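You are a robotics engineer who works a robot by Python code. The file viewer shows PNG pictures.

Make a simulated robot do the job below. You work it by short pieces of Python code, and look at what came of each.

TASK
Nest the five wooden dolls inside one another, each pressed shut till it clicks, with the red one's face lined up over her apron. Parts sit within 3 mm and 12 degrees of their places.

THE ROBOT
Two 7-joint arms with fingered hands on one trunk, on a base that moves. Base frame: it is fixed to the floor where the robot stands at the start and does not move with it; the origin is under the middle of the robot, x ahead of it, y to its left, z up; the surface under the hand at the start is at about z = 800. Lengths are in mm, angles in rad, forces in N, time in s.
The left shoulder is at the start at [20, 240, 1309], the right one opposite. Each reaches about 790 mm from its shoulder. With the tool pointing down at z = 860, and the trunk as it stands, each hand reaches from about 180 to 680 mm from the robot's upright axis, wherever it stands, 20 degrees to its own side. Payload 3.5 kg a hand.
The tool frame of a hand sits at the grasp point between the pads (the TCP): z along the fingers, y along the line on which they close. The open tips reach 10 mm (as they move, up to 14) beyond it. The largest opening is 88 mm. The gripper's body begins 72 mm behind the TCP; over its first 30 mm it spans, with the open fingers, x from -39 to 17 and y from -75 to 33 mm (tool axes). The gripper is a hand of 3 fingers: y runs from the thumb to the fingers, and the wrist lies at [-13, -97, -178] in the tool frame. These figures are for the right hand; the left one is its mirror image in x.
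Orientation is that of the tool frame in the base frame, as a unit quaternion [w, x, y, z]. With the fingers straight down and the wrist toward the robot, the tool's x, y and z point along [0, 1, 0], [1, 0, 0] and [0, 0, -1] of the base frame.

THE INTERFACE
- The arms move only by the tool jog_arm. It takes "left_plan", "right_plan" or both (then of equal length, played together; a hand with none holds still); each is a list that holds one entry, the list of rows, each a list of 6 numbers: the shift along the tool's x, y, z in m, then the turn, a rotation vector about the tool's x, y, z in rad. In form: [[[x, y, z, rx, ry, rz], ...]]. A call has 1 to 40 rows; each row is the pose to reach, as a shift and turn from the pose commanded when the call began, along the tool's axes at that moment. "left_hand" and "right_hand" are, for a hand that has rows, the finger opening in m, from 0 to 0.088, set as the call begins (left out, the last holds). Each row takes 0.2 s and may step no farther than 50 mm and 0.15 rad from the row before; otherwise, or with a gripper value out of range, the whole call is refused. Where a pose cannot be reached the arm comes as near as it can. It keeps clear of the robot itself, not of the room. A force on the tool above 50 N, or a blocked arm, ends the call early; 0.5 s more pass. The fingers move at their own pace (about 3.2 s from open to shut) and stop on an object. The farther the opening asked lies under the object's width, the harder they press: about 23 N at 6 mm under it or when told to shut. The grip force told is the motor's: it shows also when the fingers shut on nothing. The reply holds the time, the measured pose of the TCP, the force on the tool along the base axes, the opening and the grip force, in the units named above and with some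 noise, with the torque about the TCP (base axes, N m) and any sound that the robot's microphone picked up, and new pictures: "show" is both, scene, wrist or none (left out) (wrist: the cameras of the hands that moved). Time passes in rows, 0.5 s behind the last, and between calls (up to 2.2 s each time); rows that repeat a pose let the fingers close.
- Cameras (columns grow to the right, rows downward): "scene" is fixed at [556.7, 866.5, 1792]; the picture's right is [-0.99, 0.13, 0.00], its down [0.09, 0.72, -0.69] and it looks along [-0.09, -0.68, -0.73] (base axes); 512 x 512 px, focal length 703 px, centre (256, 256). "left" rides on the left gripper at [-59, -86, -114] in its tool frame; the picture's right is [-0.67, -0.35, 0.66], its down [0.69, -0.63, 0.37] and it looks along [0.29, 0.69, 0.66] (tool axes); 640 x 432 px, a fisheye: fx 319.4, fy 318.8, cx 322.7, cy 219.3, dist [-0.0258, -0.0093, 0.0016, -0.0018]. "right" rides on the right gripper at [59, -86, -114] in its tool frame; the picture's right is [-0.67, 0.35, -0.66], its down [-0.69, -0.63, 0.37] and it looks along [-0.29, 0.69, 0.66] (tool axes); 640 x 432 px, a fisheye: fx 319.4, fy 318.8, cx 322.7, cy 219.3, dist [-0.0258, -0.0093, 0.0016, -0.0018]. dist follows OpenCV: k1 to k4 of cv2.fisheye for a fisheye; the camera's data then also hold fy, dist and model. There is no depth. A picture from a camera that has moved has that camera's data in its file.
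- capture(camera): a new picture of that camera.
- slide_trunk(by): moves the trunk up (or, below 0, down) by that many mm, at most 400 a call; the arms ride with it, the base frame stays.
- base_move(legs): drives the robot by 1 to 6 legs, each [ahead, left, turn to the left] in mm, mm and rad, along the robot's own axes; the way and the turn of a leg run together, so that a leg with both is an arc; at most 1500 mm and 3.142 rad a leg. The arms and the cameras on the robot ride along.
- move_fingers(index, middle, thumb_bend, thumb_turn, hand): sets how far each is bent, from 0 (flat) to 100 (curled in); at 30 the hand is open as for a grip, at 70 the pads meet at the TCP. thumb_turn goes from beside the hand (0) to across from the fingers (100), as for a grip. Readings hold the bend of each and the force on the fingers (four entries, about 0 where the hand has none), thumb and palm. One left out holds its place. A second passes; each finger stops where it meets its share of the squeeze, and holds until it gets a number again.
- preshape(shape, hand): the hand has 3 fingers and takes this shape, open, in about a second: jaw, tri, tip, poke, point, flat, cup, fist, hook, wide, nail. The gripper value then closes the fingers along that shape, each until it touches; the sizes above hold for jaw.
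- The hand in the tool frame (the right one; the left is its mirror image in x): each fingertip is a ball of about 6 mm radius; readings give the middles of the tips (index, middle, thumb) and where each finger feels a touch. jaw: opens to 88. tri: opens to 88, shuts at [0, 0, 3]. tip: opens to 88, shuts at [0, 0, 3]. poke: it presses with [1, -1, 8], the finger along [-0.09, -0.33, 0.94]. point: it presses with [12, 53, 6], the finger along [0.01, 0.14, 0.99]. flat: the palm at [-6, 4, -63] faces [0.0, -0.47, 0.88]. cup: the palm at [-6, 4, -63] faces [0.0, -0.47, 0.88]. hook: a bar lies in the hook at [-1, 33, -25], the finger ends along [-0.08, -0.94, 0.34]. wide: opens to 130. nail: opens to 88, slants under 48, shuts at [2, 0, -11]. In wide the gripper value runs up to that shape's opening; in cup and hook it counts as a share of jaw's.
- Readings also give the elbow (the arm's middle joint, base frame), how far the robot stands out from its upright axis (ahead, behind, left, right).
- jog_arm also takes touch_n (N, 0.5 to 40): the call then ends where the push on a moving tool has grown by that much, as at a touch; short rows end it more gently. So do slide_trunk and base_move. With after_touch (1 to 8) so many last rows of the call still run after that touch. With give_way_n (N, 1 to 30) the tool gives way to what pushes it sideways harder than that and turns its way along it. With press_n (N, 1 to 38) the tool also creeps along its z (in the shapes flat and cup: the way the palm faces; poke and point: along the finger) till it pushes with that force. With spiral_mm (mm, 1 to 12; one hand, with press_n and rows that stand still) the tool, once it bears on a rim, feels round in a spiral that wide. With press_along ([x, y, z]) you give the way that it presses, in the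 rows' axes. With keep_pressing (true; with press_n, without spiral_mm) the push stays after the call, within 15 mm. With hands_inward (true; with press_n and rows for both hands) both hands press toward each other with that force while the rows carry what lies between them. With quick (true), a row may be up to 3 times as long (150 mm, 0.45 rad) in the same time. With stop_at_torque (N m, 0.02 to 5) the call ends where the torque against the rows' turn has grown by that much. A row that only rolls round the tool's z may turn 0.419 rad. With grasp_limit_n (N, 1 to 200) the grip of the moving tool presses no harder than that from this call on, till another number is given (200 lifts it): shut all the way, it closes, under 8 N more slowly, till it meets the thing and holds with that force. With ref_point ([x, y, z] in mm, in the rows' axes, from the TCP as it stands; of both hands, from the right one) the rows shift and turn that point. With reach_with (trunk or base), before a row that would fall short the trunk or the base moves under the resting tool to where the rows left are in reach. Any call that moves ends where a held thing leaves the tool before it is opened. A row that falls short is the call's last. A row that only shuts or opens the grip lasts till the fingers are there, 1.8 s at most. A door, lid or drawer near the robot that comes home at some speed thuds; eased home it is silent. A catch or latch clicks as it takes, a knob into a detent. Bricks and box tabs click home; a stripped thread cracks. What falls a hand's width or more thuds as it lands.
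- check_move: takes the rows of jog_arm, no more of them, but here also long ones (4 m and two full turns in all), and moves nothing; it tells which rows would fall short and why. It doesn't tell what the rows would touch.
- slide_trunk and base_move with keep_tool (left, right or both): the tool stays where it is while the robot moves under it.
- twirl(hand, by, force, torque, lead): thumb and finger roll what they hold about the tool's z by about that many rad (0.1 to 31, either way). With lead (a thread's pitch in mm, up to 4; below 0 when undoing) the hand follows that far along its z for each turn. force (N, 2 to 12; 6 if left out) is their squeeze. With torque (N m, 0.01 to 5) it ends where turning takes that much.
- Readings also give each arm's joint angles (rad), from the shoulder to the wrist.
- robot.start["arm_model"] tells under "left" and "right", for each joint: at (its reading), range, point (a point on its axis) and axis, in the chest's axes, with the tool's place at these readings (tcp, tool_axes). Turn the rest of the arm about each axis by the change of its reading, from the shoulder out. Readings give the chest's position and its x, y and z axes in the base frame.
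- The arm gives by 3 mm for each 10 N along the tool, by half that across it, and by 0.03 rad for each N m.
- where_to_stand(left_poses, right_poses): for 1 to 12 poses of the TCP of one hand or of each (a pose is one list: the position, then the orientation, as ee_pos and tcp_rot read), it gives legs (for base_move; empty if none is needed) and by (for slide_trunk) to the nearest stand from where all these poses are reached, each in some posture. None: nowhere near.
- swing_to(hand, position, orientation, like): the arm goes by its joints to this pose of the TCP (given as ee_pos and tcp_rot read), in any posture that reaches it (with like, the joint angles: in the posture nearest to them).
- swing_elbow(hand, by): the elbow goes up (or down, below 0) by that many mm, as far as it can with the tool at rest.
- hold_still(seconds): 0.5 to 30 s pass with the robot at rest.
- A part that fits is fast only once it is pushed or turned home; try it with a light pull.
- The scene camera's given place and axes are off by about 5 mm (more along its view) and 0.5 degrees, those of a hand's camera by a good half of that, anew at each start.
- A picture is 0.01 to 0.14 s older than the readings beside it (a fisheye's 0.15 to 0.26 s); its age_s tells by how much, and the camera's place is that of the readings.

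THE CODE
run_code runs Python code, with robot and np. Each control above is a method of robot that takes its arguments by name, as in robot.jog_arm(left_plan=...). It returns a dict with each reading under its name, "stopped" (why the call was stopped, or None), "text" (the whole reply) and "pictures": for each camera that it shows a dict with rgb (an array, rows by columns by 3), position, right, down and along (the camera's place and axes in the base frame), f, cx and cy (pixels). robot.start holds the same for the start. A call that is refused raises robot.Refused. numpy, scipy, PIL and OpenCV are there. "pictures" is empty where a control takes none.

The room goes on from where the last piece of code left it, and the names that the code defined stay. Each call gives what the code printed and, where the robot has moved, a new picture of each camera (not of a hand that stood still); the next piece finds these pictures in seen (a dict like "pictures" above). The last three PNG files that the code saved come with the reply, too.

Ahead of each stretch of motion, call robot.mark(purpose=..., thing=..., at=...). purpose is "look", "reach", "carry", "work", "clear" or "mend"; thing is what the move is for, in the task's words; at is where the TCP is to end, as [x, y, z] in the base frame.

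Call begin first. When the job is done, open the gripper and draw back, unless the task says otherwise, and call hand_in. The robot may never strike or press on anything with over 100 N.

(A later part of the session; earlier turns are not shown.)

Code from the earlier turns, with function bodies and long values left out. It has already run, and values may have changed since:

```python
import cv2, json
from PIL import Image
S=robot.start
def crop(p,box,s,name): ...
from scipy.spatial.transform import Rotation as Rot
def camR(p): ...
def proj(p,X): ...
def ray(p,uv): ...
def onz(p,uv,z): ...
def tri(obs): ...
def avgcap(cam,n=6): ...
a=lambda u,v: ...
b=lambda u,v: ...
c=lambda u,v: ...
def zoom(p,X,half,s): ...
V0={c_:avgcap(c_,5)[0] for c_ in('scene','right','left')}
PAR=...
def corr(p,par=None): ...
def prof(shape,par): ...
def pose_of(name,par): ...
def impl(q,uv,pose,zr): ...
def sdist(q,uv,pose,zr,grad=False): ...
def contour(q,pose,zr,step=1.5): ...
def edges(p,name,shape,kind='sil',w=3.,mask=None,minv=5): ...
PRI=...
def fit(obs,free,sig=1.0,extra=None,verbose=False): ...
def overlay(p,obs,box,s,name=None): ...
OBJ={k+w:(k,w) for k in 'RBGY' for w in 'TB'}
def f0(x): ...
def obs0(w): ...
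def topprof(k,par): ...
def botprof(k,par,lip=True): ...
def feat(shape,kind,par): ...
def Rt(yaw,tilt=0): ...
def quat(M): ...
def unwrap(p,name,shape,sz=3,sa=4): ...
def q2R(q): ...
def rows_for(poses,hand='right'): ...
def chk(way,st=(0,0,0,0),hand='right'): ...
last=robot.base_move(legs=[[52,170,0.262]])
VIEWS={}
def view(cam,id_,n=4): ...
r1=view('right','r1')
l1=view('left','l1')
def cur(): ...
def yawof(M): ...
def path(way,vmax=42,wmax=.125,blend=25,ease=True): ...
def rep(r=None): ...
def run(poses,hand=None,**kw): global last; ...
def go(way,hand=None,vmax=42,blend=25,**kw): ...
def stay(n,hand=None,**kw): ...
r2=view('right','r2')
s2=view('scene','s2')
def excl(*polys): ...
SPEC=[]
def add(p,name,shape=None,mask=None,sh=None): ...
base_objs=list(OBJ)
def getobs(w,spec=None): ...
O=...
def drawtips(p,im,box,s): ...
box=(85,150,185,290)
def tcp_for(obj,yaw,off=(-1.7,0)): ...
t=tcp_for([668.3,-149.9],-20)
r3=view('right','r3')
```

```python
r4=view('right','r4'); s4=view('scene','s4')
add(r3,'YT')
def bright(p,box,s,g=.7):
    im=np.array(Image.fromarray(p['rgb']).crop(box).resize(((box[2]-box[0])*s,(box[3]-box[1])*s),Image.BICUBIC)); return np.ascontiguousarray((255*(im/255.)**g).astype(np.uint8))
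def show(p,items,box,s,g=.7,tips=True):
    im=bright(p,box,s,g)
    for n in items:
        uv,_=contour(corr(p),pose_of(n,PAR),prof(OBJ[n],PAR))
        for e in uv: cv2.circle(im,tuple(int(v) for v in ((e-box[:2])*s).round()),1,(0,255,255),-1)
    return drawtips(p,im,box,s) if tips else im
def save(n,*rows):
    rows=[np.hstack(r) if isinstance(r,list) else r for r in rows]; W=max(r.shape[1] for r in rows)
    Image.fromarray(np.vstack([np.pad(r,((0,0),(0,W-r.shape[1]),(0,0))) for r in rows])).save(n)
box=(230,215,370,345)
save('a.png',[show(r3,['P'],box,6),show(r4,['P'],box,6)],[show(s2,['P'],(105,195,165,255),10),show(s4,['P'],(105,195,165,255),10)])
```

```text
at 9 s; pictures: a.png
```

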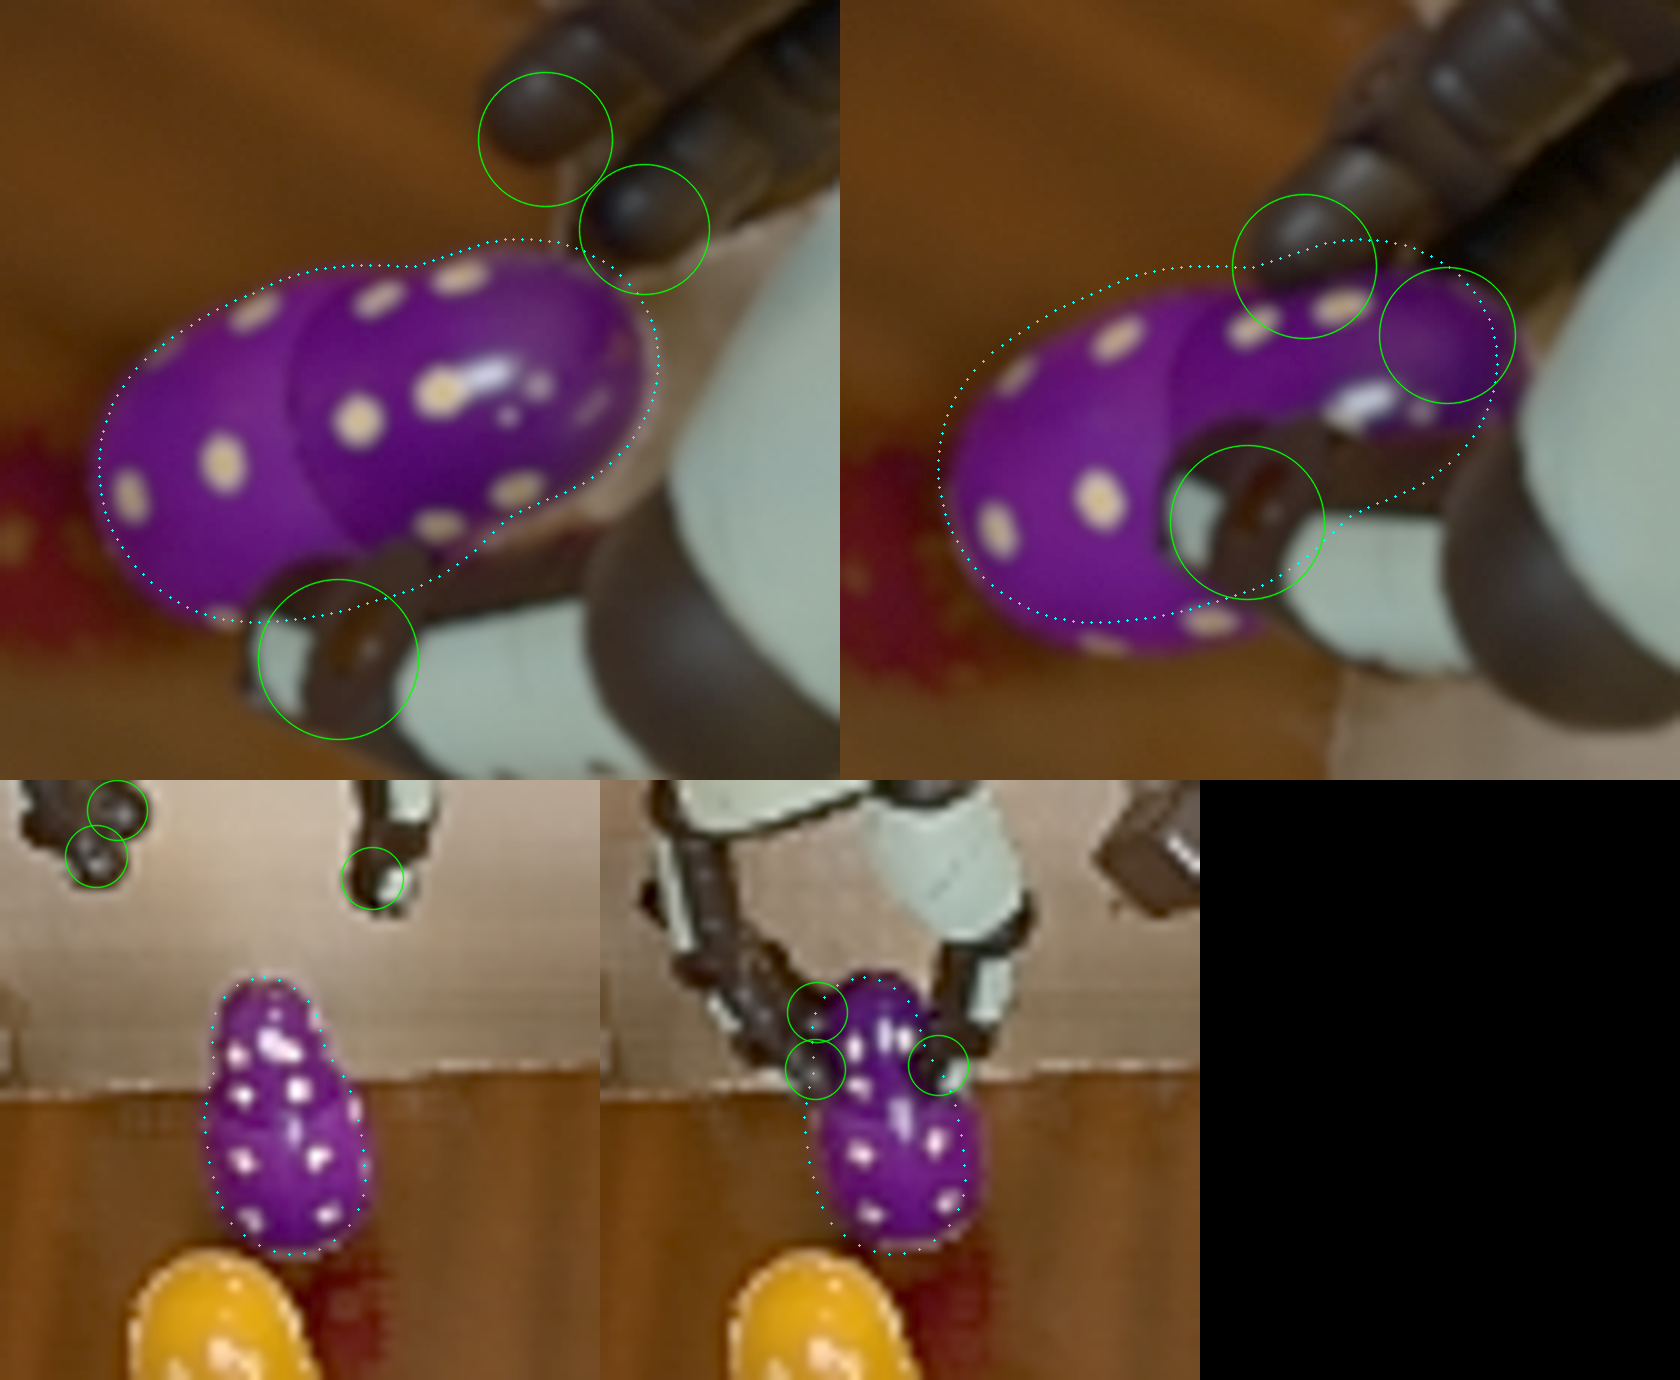

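```python
V0['right']['tcp']=(np.array(S['right_ee_pos']),q2R(S['right_tcp_rot']))
sr=dict(seen['right']); sr['tcp']=cur()
for p in (V0['right'],r1,r2,r3,r4,sr):
    t,M=p['tcp']; print(p.get('id'),(M.T@(p['position']-t)).round(2),(M.T@camR(p)).T.round(4).tolist(),p['position'].round(1),p['age_s'])
print(last['text'])
for i in range(3): print(robot.capture(camera='right')['pictures']['right']['position'])
```

```text
None [  58.2   -85.52 -112.26] [[-0.6694, 0.3476, -0.6566], [-0.6859, -0.6287, 0.3665], [-0.2854, 0.6957, 0.6592]] [ 306.   -46.5 1165.3] 0.198
r1 [  58.94  -84.55 -114.17] [[-0.67, 0.3487, -0.6553], [-0.6854, -0.6295, 0.3658], [-0.285, 0.6943, 0.6608]] [ 337.7  210.9 1166.2] 0.198
r2 [  56.66  -85.57 -113.28] [[-0.671, 0.3483, -0.6545], [-0.6848, -0.6295, 0.367], [-0.2842, 0.6945, 0.661]] [ 607.6  -66.9 1014.4] 0.194
r3 [  58.65  -84.06 -113.8 ] [[-0.6687, 0.3477, -0.6572], [-0.6864, -0.6285, 0.3659], [-0.2858, 0.6958, 0.6589]] [608.9 -66.1 962.8] 0.183
r4 [  58.62  -84.15 -113.8 ] [[-0.6693, 0.3471, -0.6569], [-0.6858, -0.6288, 0.3665], [-0.2858, 0.6958, 0.6589]] [608.9 -66.1 963. ] 0.18
None [  58.62  -84.15 -113.8 ] [[-0.6693, 0.3471, -0.6569], [-0.6858, -0.6288, 0.3665], [-0.2858, 0.6958, 0.6589]] [608.9 -66.1 963. ] 0.18
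time: 9.1
left_ee_pos: [349.8, 517.2, 1073.2]
left_tcp_rot: [0.0, 0.61, 0.793, -0.001]
left_wrist_force: [0.9, -0.8, -1.4]
left_mean force: [-0.03, 0.07, -0.11]
left_moment: [0.0, 0.03, 0.01]
left_opening: 87.8
left_gripper_force: 0.1
left_shape: jaw
left_bend: [30.0, 30.0, 30.0, 97.0]
left_finger forces: [0.1, 0.0, 0.0, 0.1, 0.1, 0.0]
left_fingertips: [[-5.2, 49.5, 1.6], [8.7, 50.4, 2.9], [0.3, -50.2, 0.8]]
left_joint angles: [0.269, 0.227, 0.061, 2.325, 1.176, -2.482, 1.141]
left_elbow: [69.3, 499.1, 1029.2]
right_ee_pos: [668.2, -149.5, 849.0]
right_tcp_rot: [-0.001, 0.82, 0.573, 0.003]
right_wrist_force: [0.0, -0.6, 0.5]
right_mean force: [-0.06, -0.13, 0.07]
right_moment: [0.0, 0.04, 0.0]
right_opening: 13.8
right_gripper_force: 10.1
right_shape: jaw
right_bend: [68.0, 63.0, 62.0, 100.0]
right_finger forces: [4.4, 4.0, 0.0, 0.0, 7.6, 0.0]
right_fingertips: [[5.4, 9.2, 2.6], [-9.6, 14.1, 2.2], [-0.2, -14.0, 1.8]]
right_touch: [[2.9, 5.8, 2.8], [-8.0, 9.7, 3.6], [-1.0, -10.8, 2.4]]
right_joint angles: [0.435, 0.56, -0.082, 1.004, 0.478, -1.047, 0.937]
right_elbow: [290.5, -155.6, 1088.2]
right joints allow a turn about the tool's z of: [0.873, -1.047]
trunk travel left (down, up): [-382.0, 73.0]
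robot x, y, heading: [26.2, 174.6, 0.259]
stands out: [572.0, 260.0, 360.0, 519.0]
chest position: [6.4, 168.7, 1307.9]
chest axes: [[0.9665, 0.2562, -0.0174], [-0.2562, 0.9666, 0.0006], [0.0169, 0.0039, 0.9998]]
[608.9 -66.1 963. ]
[608.9 -66.1 963. ]
[608.9 -66.1 963. ]
at 9 s; pictures: none, as the robot has not moved
```

```python
CO=np.array([58.7,-85.7,-114.]); CR=Rot.from_matrix([p['tcp'][1].T@camR(p) for p in (V0['right'],r1,r2,r3)]).mean().as_matrix()
def tcpcam(p,par=None):
    R1=camR(p); pos=p['position']
    if par is not None and p.get('id'):
        e=par['v_'+p['id']]; pos=pos+e[:3]; R1=Rot.from_rotvec(e[3:]*1e-3).as_matrix()@R1
    M=R1@CR.T; return pos-M@CO,M
def drawtips(p,im,box,s):
    q=corr(p); t,M=tcpcam(p,PAR) if p['cam']=='right' else p['tcp']
    for tp in p['tips']:
        X=t+M@tp; uv=proj(q,X)[0]; rad=5.5/np.linalg.norm(X-q['position'])*q['f']
        cv2.circle(im,tuple(int(v) for v in (uv-box[:2])*s),int(rad*s),(0,255,0),1,cv2.LINE_AA)
    return im
for k in PAR:
    if k.startswith('v_'): PRI[k]=(np.zeros(6),np.array([.7,.7,.7,1.2,1.2,1.2]))
add(r3,'P',mask=excl([(262,325),(275,300),(300,300),(315,296),(340,300),(340,340),(262,340)]))
for w in (3,2,1.5):
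    O=getobs(w); fit(O,list(PAR),verbose=(w==1.5))
save('a.png',[show(r1,[],(310,180,380,250),10),show(r2,[],(295,200,365,270),10)],[show(r1,[],(235,335,305,405),10),show(r2,[],(255,290,325,360),10)])
box=(100,150,400,350); overlay(r3,O,box,5,'b.png');
```

```text
median res 0.211 n 3677
tz [801.62] +- [2.16]
cam_scene [-0.95 -0.47  5.73  4.58  2.03  2.02] +- [2.89 2.77 3.02 1.97 1.99 1.88]
cam_right [-0.35  0.89 -0.83  1.98  1.45  1.07] +- [1.73 1.45 1.66 1.45 1.25 1.36]
cam_left [-2.26  2.34 -0.09  0.3  -2.32  1.37] +- [1.79 1.6  1.74 1.81 1.92 1.51]
tprof [0.98 0.88 0.76 0.71 0.69] +- [0.   0.01 0.02 0.02 0.02]
bprof [0.64 0.9  0.98 1.01] +- [0.01 0.   0.   0.  ]
RT [508.9   68.75] +- [1.41 1.47]
RB [560.62 243.7 ] +- [1.56 1.61]
sR [ 41.8  108.35  61.3    5.25   1.87   0.5 ] +- [0.14 1.3  0.5  0.6  0.4  0.83]
BT [644.5   57.37] +- [1.51 1.56]
BB [562.64 -82.82] +- [1.37 1.42]
sB [34.99 91.06 50.8   5.67  1.24  0.63] +- [0.14 1.15 0.46 0.59 0.4  0.71]
GT [431.85 -80.84] +- [1.31 1.38]
GB [431.42 220.16] +- [1.47 1.52]
sG [28.34 75.4  41.41  6.18  1.35 -1.6 ] +- [0.14 1.39 0.7  0.95 0.38 0.62]
YT [680.28 -80.47] +- [1.48 1.49]
YB [394.59  34.59] +- [1.34 1.4 ]
sY [22.24 56.56 29.19  5.29  1.06  0.51] +- [0.11 0.77 1.55 1.66 0.48 0.45]
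P [ 668.18 -150.49] +- [1.45 1.49]
sP [15.17 38.04 24.39  0.    0.   -0.  ] +- [0.15 1.07 1.1  0.1  0.1  0.33]
tsl [-0.29  0.12] +- [0.08 0.19]
b_scene [-0.04] +- [0.07]
b_right [-0.01] +- [0.07]
b_left [-0.05] +- [0.07]
v_r1 [-0.44 -0.18 -1.47  0.41  1.41  0.35] +- [0.51 0.52 0.49 0.94 1.04 0.77]
v_l1 [ 0.61  0.18  0.56 -0.26 -1.09  0.51] +- [0.58 0.56 0.59 1.07 1.04 1.12]
v_r2 [ 0.81 -0.66 -1.3  -0.6  -0.62 -1.  ] +- [0.49 0.48 0.47 1.12 1.13 1.03]
v_r3 [-0.3   0.89  1.69 -0.25 -0.1   0.19] +- [0.5  0.48 0.44 1.09 1.14 1.12]
v_r4 [0. 0. 0. 0. 0. 0.] +- [0.7 0.7 0.7 1.2 1.2 1.2]
at 9 s; pictures: a.png, b.png
```

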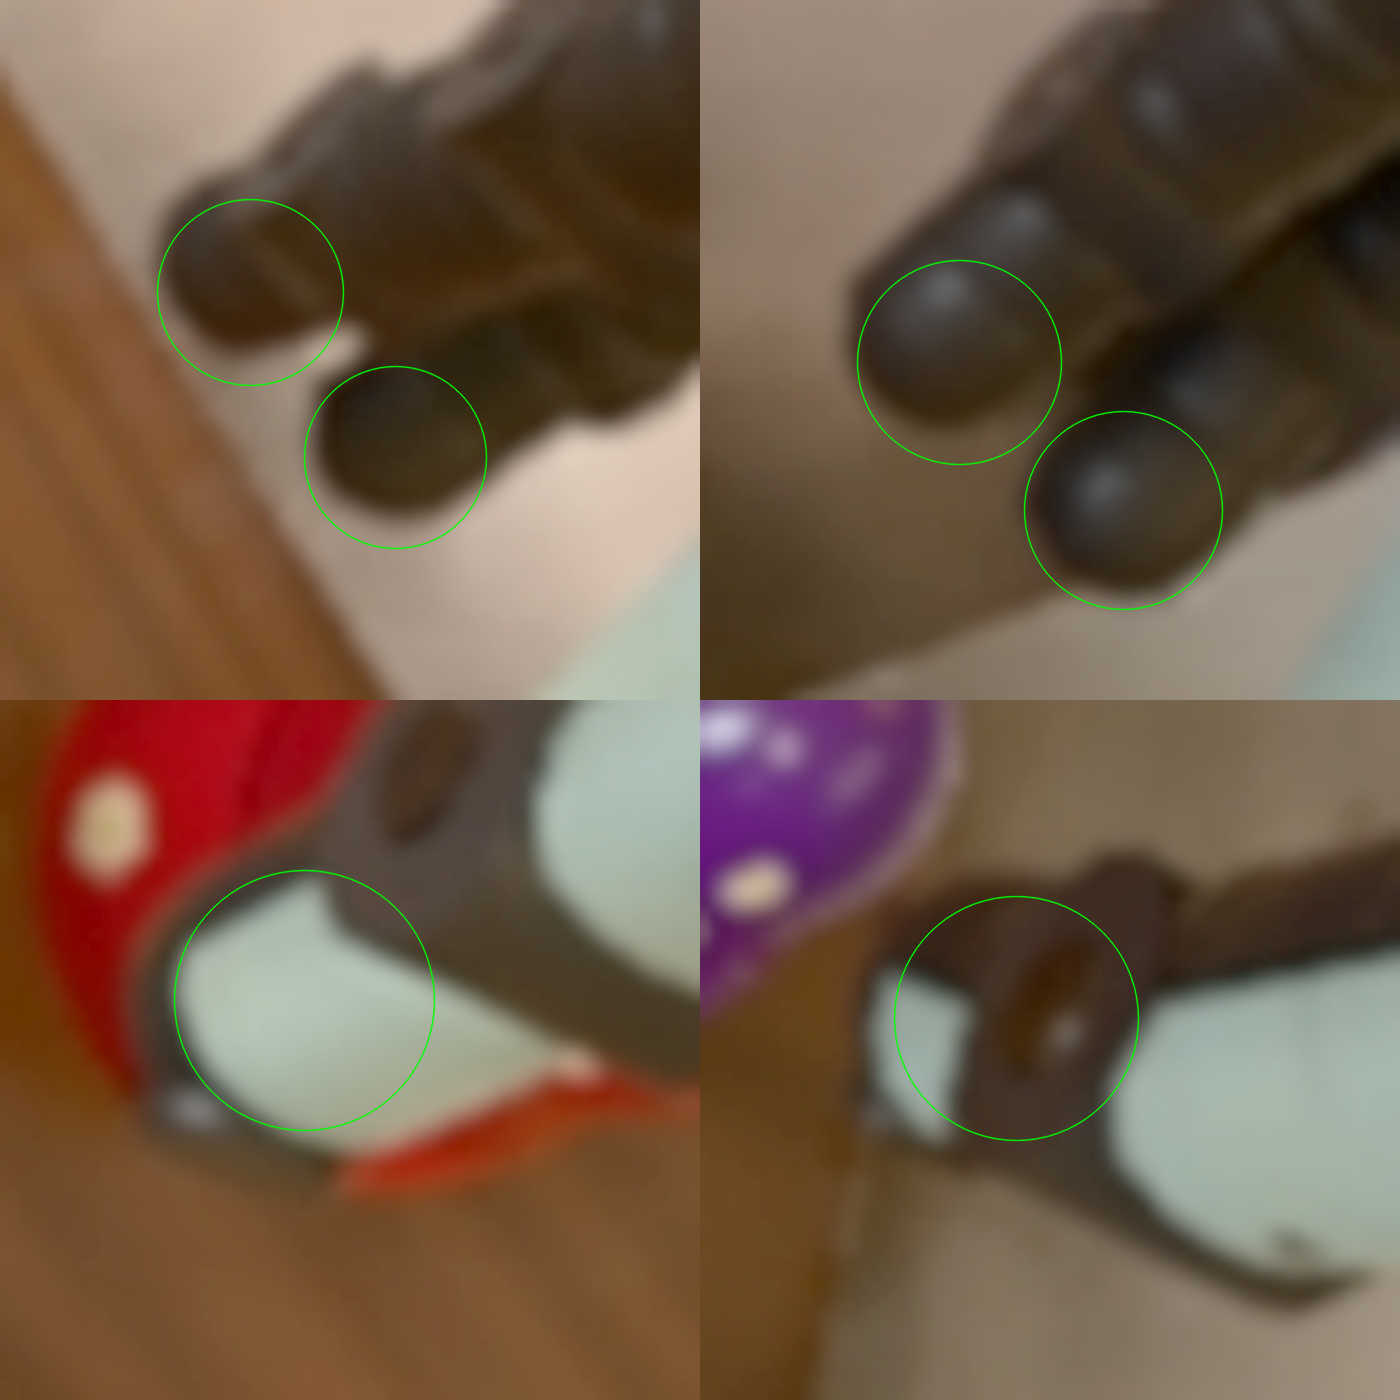

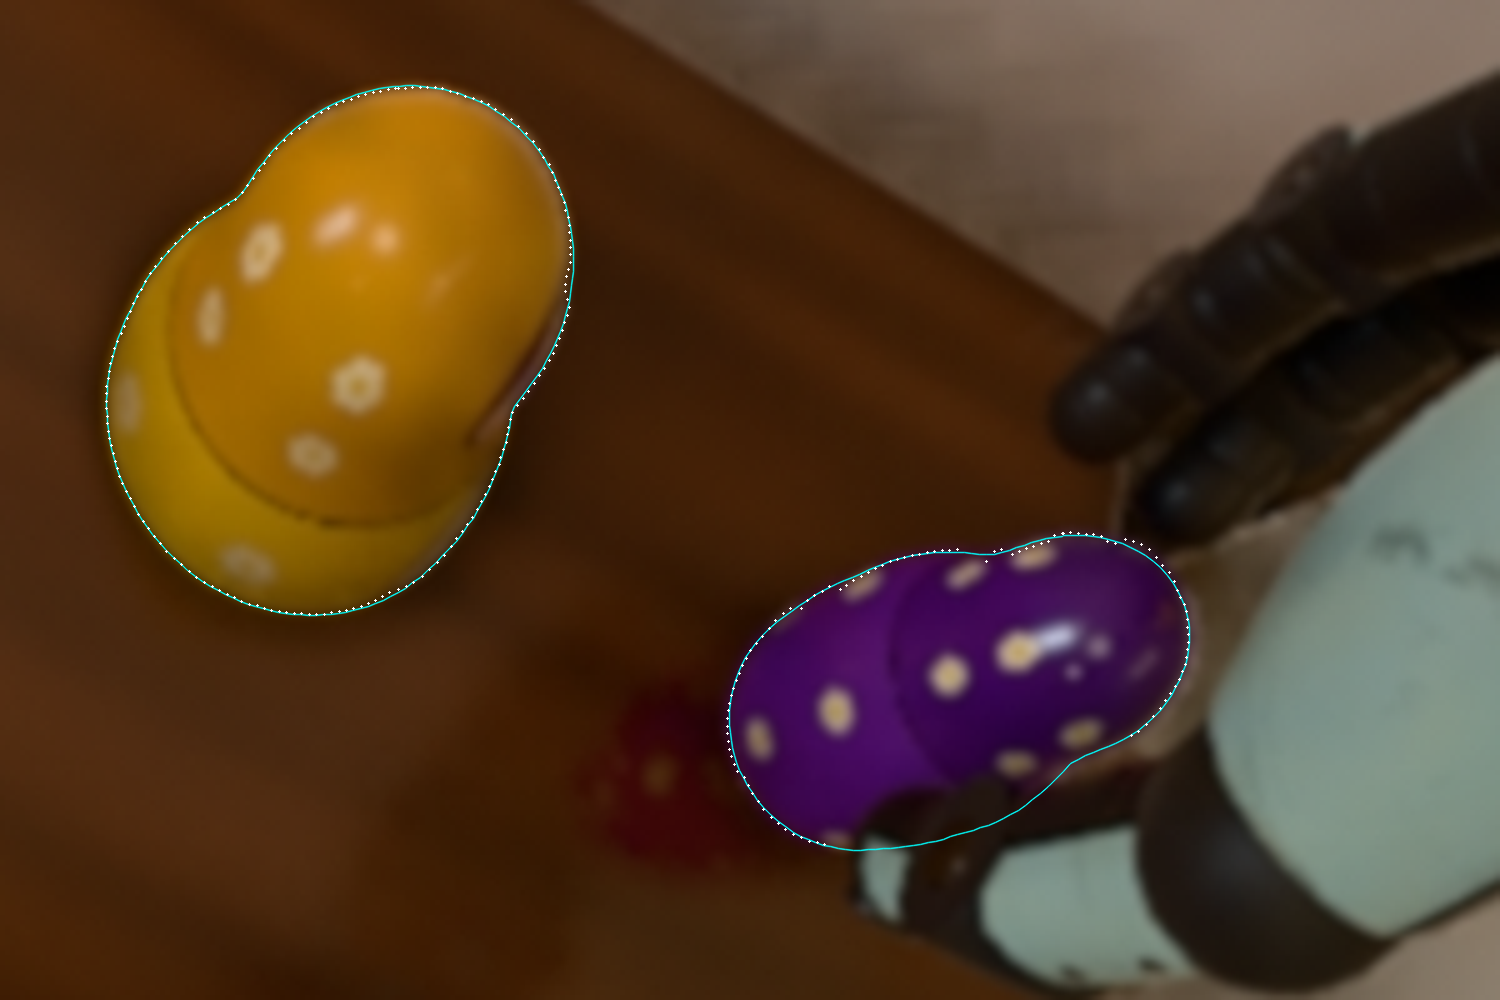

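```python
def fuse(p):
    t,M=p['tcp']; p['position']=(p['position']+t+M@CO)/2
for p in (r1,r2,r3,r4,V0['right']): fuse(p)
for c_,i_ in(('right','r0'),('left','l0')):
    V0[c_]['id']=i_; PAR['v_'+i_]=np.zeros(6); PRI['v_'+i_]=(np.zeros(6),np.array([.8,.8,.8,1.2,1.2,1.2]))
def view(cam,id_,n=4):
    p=avgcap(cam,n)[0]; p['cam']=cam; p['id']=id_ if cam!='scene' else None
    p['tcp']=(np.array(last['right_ee_pos']),q2R(last['right_tcp_rot'])); p['tips']=np.array(last['right_fingertips'])
    if cam=='right': fuse(p)
    if cam!='scene': PAR['v_'+id_]=np.zeros(6); PRI['v_'+id_]=(np.zeros(6),np.array([.8,.8,.8,1.2,1.2,1.2]))
    VIEWS[id_]=p; return p
TIPOBS=[(r1,0,(334.5,206.2)),(r1,1,(349.8,223.2)),(r2,0,(319.2,233.3)),(r2,1,(337.3,249.7))]
def tipres(par):
    out=[]
    for p,i,uv in TIPOBS:
        t,M=tcpcam(p,par); out.append((proj(corr(p,par),t+M@p['tips'][i])[0]-uv)/1.5)
    return np.concatenate(out)
PAR['P1']=PAR['P']+[-2,-2]; add(r4,'YT'); add(s4,'P1',('P','D'),lambda e:e[:,1]>228)
add(r4,'P1',('P','D'),excl([(298,330),(298,300),(340,280),(343,262),(380,262),(380,340)],[(295,250),(295,268),(325,268),(345,262),(345,240)]))
for w in (3,2,1.5):
    O=getobs(w); fit(O,list(PAR),extra=tipres,verbose=(w==1.5))
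def intool(name,p):
    t,M=tcpcam(p,PAR); o,A=pose_of(name,PAR); return M.T@(o-t),M.T@A[:,2]
print('before grip',intool('P',r3),'after',intool('P1',r4))
off=intool('P1',r4)[0]; t=tcp_for(PAR['YB'],0,off)
robot.mark(purpose='carry',thing='smallest (purple) doll into the yellow bottom',at=[t[0],t[1],853])
p0=cur()[0]; tips0=np.array(last['right_fingertips'])
go([(p0[0],p0[1],p0[2]+10)],vmax=8)
if np.abs(np.array(last['right_fingertips'])-tips0).max()<1.0:
    go([(p0[0]-3,p0[1]+2,935,-18),(t[0]+25,t[1]-15,930,-2),(t[0],t[1],894,0)],vmax=36)
```

```text
median res 0.196 n 3948
tz [801.02] +- [1.42]
cam_scene [-1.02 -0.98  8.33  4.75  2.13  2.05] +- [2.89 2.53 2.49 1.93 1.97 2.01]
cam_right [ 0.05  1.79  0.81 -0.45  1.13  0.17] +- [0.49 0.49 1.6  1.69 1.62 1.66]
cam_left [-1.23  1.25  0.11  0.61 -1.24  1.09] +- [1.29 1.24 1.56 2.15 2.1  1.76]
tprof [0.98 0.88 0.75 0.72 0.69] +- [0.   0.01 0.02 0.02 0.02]
bprof [0.64 0.9  0.98 1.01] +- [0.01 0.   0.   0.  ]
RT [508.64  67.21] +- [1.17 0.8 ]
RB [560.3  241.98] +- [1.39 0.86]
sR [ 41.79 109.16  61.46   5.16   1.94   0.41] +- [0.14 1.27 0.51 0.61 0.41 0.77]
BT [644.12  55.74] +- [1.27 0.88]
BB [562.33 -84.36] +- [1.07 0.87]
sB [34.98 91.75 50.84  5.74  1.3   0.56] +- [0.14 1.14 0.46 0.59 0.38 0.67]
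GT [431.6  -82.34] +- [1.02 0.85]
GB [431.23 218.56] +- [1.3  0.83]
sG [28.29 75.68 41.61  6.18  1.33 -1.47] +- [0.14 1.42 0.71 0.95 0.38 0.6 ]
YT [679.8  -82.06] +- [1.18 0.94]
YB [394.34  33.12] +- [1.1 0.8]
sY [22.23 57.09 29.35  5.28  1.04  0.44] +- [0.11 0.75 1.55 1.66 0.48 0.41]
P [ 667.76 -152.55] +- [1.13 1.03]
sP [15.53 38.62 23.54  0.    0.   -0.46] +- [0.12 0.89 0.87 0.1  0.1  0.32]
tsl [-0.37  0.13] +- [0.07 0.18]
b_scene [-0.06] +- [0.07]
b_right [0.] +- [0.07]
b_left [-0.06] +- [0.07]
v_r1 [-0.46  0.17 -1.03  0.78  1.18  0.39] +- [0.57 0.57 0.53 1.   1.08 0.92]
v_l1 [ 0.19  0.07  0.24 -0.17 -0.39  0.17] +- [0.63 0.62 0.64 1.13 1.11 1.15]
v_r2 [ 0.5  -1.5  -1.23 -1.11 -0.37 -0.84] +- [0.44 0.42 0.44 1.11 1.13 1.03]
v_r3 [ 0.14  0.65  2.2  -0.19 -0.4  -0.09] +- [0.43 0.41 0.41 1.09 1.13 1.11]
v_r4 [ 0.02  0.61 -0.23 -0.22  0.08  0.08] +- [0.43 0.41 0.42 1.1  1.16 1.18]
v_r0 [-0.24 -0.02  0.42  0.18  0.1   0.56] +- [0.58 0.55 0.56 0.98 1.07 0.91]
v_l0 [-0.28  0.09 -0.3   0.34  0.28 -0.21] +- [0.67 0.68 0.69 1.1  1.1  1.13]
P1 [ 665.69 -153.55] +- [1.13 1.05]
before grip (array([-3.69361708, -0.33406572, 50.06486561]), array([ 0.00454346,  0.00315645, -0.9999847 ])) after (array([-5.30685265, -1.81165888, 47.78855779]), array([ 0.00496666,  0.00303046, -0.99998307]))
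t 10.1 pos [668.8, -151.1, 859.0] yaw -20.1 zax [0.004 0.005] F [-0.9, 0.1, 0.4] M [0.02, 0.01, 0.02] open 13.0 grip 10.2 ff [4.6, 5.5, 0.0, 0.0, 7.2, 0.1] tips [[6.0, 7.3, 3.3], [-9.6, 14.1, 2.2], [-0.2, -14.0, 1.8]] elb [291.8, -159.1, 1090.7] stop None
    right_touch : [[2.4, 6.4, 3.9], [-9.4, 11.2, 3.6], [-0.7, -9.7, 1.8]]
    right joints allow a turn about the tool's z of : [1.047, -1.047]
at 10 s; pictures: scene, right
```

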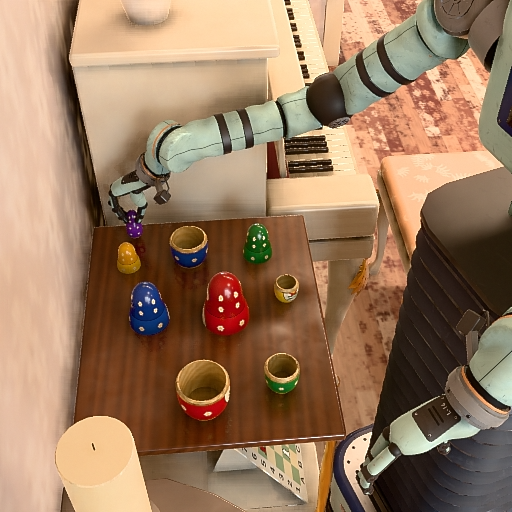

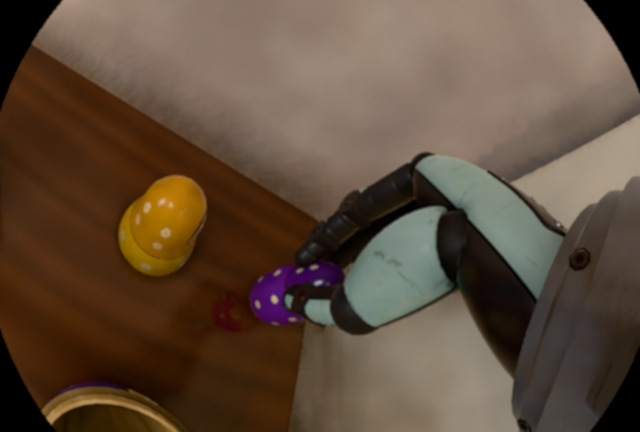

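```python
r5=view('right','r5'); print(last['right_bend'])
last=robot.hold_still(seconds=0.6); rep(); print(last['right_bend'])
r6=view('right','r6'); s6=view('scene','s6')
box=(235,225,365,345)
save('a.png',[show(r4,[],box,4),show(r5,[],box,4),show(r6,[],box,4)],[show(s4,[],(105,195,165,255),10),show(s6,[],(105,190,165,250),10)])
```

```text
[70.0, 62.0, 63.0, 100.0]
t 10.7 pos [668.8, -151.0, 859.1] yaw -20.1 zax [0.004 0.005] F [-1.3, -0.2, 0.0] M [0.01, 0.03, 0.02] open 11.1 grip 9.9 ff [0.1, 0.0, 0.0, 0.1, 0.1, 0.1] tips [[5.0, 4.0, 1.4], [-8.5, 8.0, 1.1], [0.1, -5.2, 0.5]] elb [291.8, -159.1, 1090.7] stop None
    right_mean force : [0.03, 0.31, -0.34]
[71.0, 70.0, 65.0, 100.0]
at 11 s; pictures: scene, right, a.png
```

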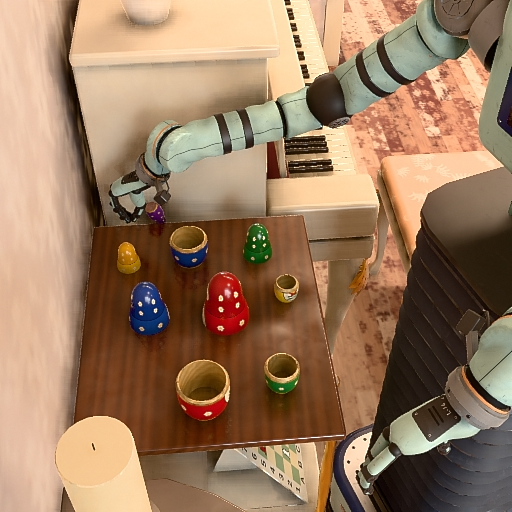

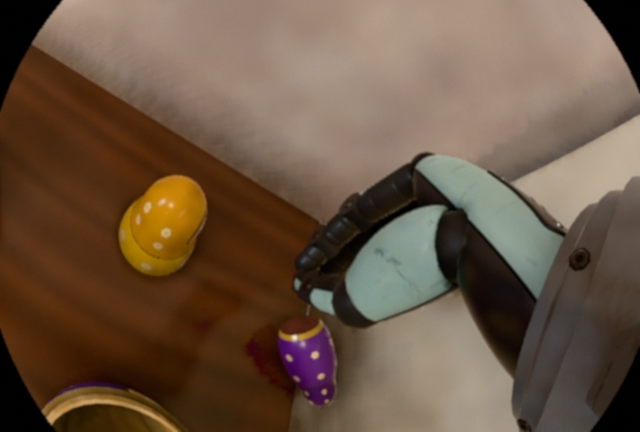

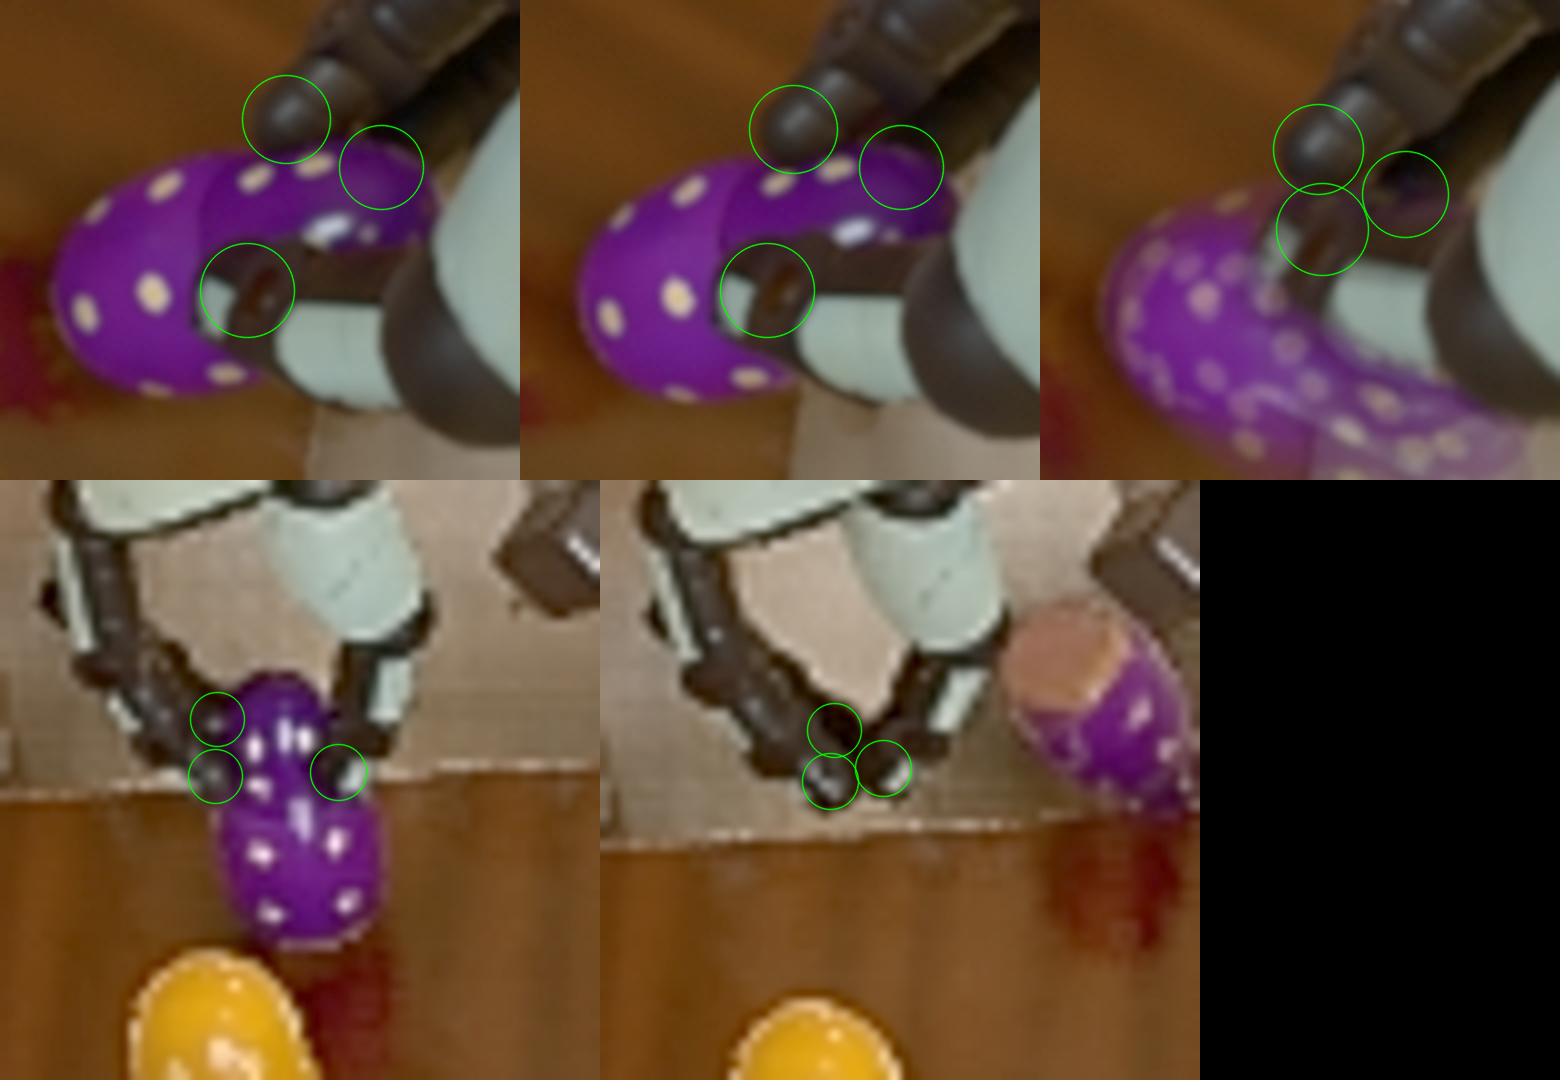

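```python
ims=[]
for i in range(8):
    for _ in range(5): p=robot.capture(camera='scene')['pictures']['scene']
    ims.append(bright(p,(90,170,250,290),3,1))
save('a.png',ims[:4],ims[4:])
p=robot.capture(camera='right')['pictures']['right']; crop(p,(0,0,640,432),2,'b.png')
```

```text
at 11 s; pictures: a.png, b.png
```

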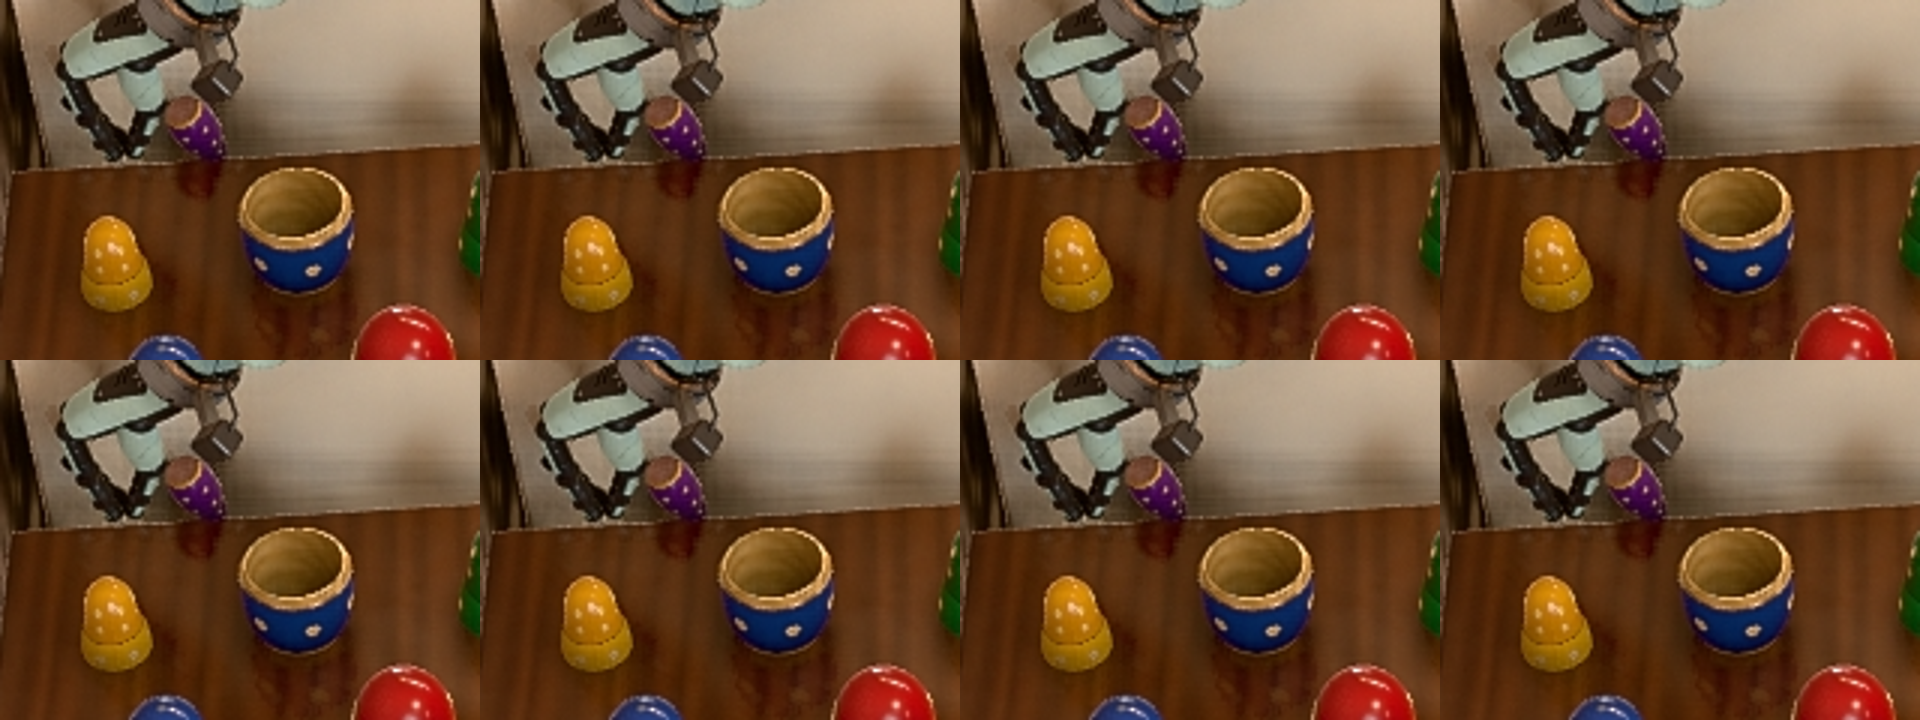

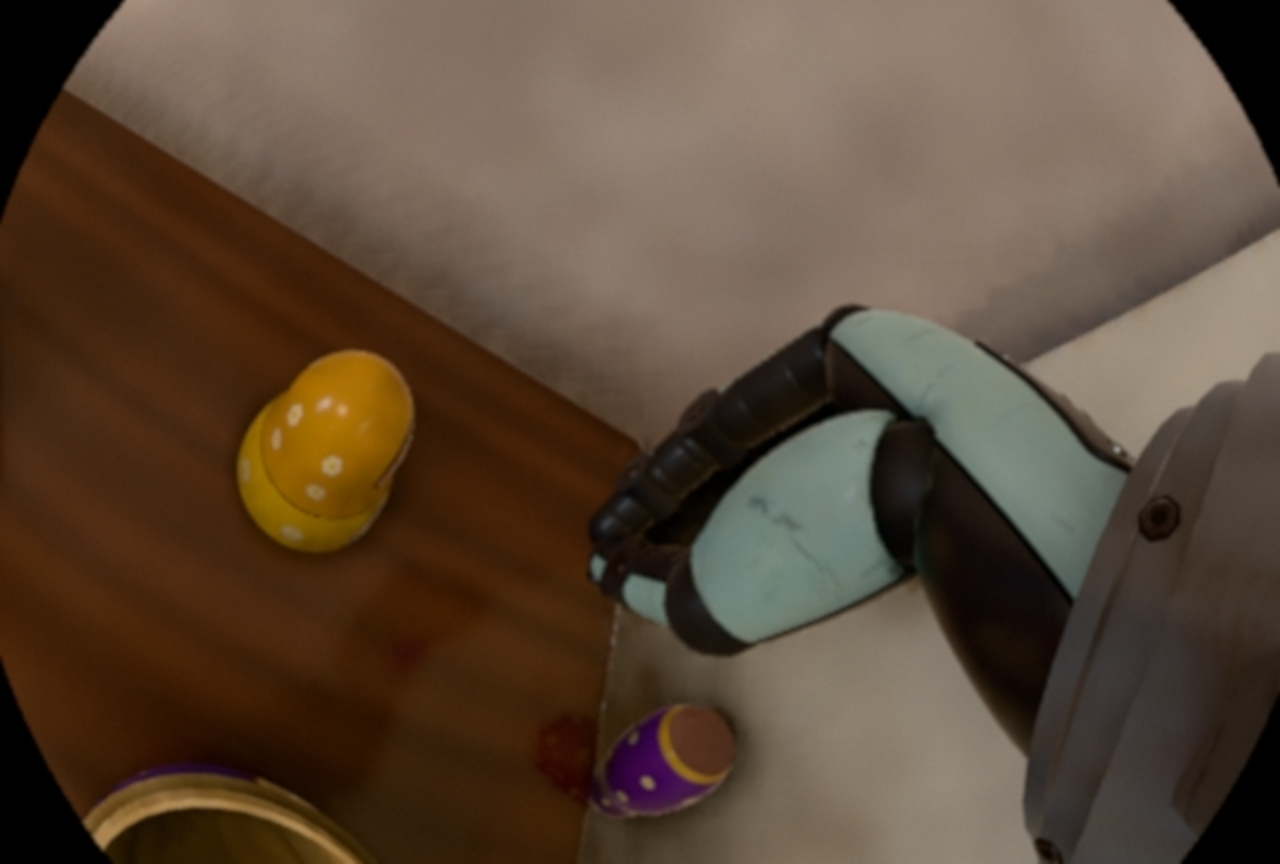

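```python
robot.mark(purpose='mend',thing='smallest (purple) doll',at=[669,-151,859])
last=robot.hold_still(seconds=0.5); rep()
ims=[];ims2=[]
for i in range(4):
    p=robot.capture(camera='scene')['pictures']['scene']; ims.append(bright(p,(90,170,250,290),3,1))
    p=robot.capture(camera='right')['pictures']['right']; ims2.append(bright(p,(160,232,400,432),2,.8))
save('a.png',ims,ims2)
```

```text
t 11.8 pos [668.8, -151.0, 859.1] yaw -20.1 zax [0.004 0.005] F [1.0, 1.0, -0.4] M [-0.02, 0.02, 0.01] open 0.0 grip 3.2 ff [0.0, 0.0, 0.0, 0.0, 0.1, 0.0] tips [[6.0, 1.7, 2.9], [-9.0, 3.5, 3.4], [0.5, -3.9, 1.8]] elb [291.8, -159.1, 1090.7] stop None
    right_mean force : [0.05, -0.02, -0.09]
at 12 s; pictures: scene, right, a.png
```

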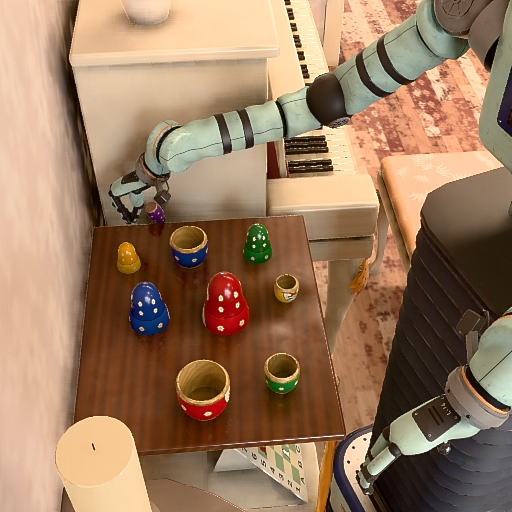

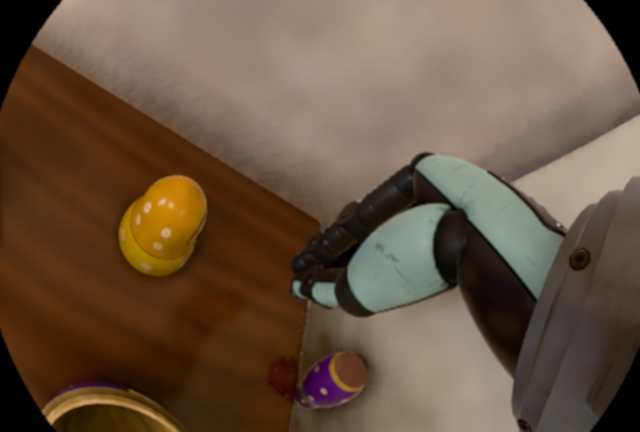

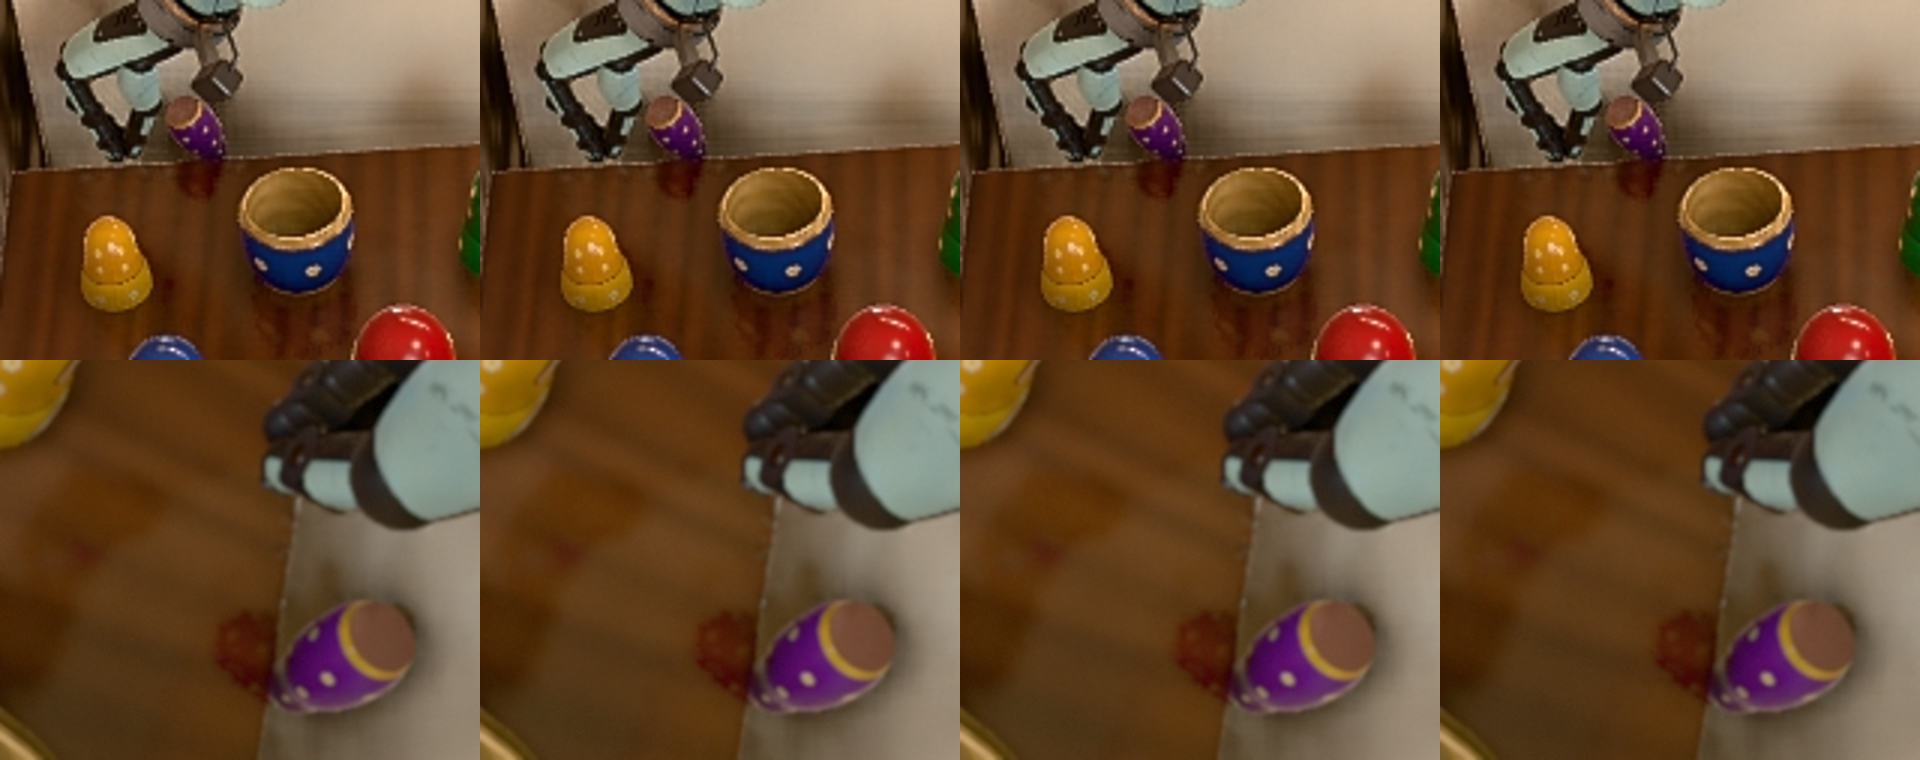

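```python
r7=view('right','r7',6); s7=view('scene','s7',6)
def grid(p,box,s,g=.7,st=10):
    im=bright(p,box,s,g)
    for u in range(-(-box[0]//st)*st,box[2],st):
        cv2.line(im,((u-box[0])*s,0),((u-box[0])*s,8),(255,255,0),1); cv2.putText(im,str(u),((u-box[0])*s+2,20),0,.4,(255,255,0),1)
        for v in range(-(-box[1]//st)*st,box[3],st): cv2.circle(im,((u-box[0])*s,(v-box[1])*s),1,(0,255,255),-1)
    for v in range(-(-box[1]//st)*st,box[3],st): cv2.putText(im,str(v),(2,(v-box[1])*s+4),0,.4,(255,255,0),1)
    return im
save('a.png',grid(r7,(260,330,390,430),10)); save('b.png',grid(s7,(130,190,185,245),16))
print(last['text'])
```

```text
time: 11.8
left_ee_pos: [349.8, 517.2, 1073.2]
left_tcp_rot: [0.0, 0.61, 0.793, -0.001]
left_wrist_force: [0.0, -0.6, -0.1]
left_mean force: [0.02, 0.2, 0.13]
left_moment: [-0.01, 0.0, 0.0]
left_opening: 87.8
left_gripper_force: 0.1
left_shape: jaw
left_bend: [30.0, 30.0, 30.0, 97.0]
left_finger forces: [0.1, 0.0, 0.0, 0.0, 0.0, 0.0]
left_fingertips: [[-5.2, 49.5, 1.6], [8.7, 50.4, 2.9], [0.3, -50.2, 0.8]]
left_joint angles: [0.269, 0.227, 0.061, 2.325, 1.176, -2.482, 1.141]
left_elbow: [69.3, 499.1, 1029.2]
right_ee_pos: [668.8, -151.0, 859.1]
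right_tcp_rot: [-0.001, 0.82, 0.573, 0.003]
right_wrist_force: [1.0, 1.0, -0.4]
right_mean force: [0.05, -0.02, -0.09]
right_moment: [-0.02, 0.02, 0.01]
right_opening: 0.0
right_gripper_force: 3.2
right_shape: jaw
right_bend: [70.0, 71.0, 70.0, 100.0]
right_finger forces: [0.0, 0.0, 0.0, 0.0, 0.1, 0.0]
right_fingertips: [[6.0, 1.7, 2.9], [-9.0, 3.5, 3.4], [0.5, -3.9, 1.8]]
right_joint angles: [0.428, 0.565, -0.07, 1.042, 0.496, -1.087, 0.942]
right_elbow: [291.8, -159.1, 1090.7]
trunk travel left (down, up): [-382.0, 73.0]
robot x, y, heading: [26.2, 174.6, 0.259]
stands out: [571.0, 260.0, 360.0, 514.0]
chest position: [6.4, 168.6, 1307.9]
chest axes: [[0.9665, 0.2562, -0.0174], [-0.2562, 0.9666, 0.0006], [0.0169, 0.0039, 0.9998]]
at 12 s; pictures: a.png, b.png
```

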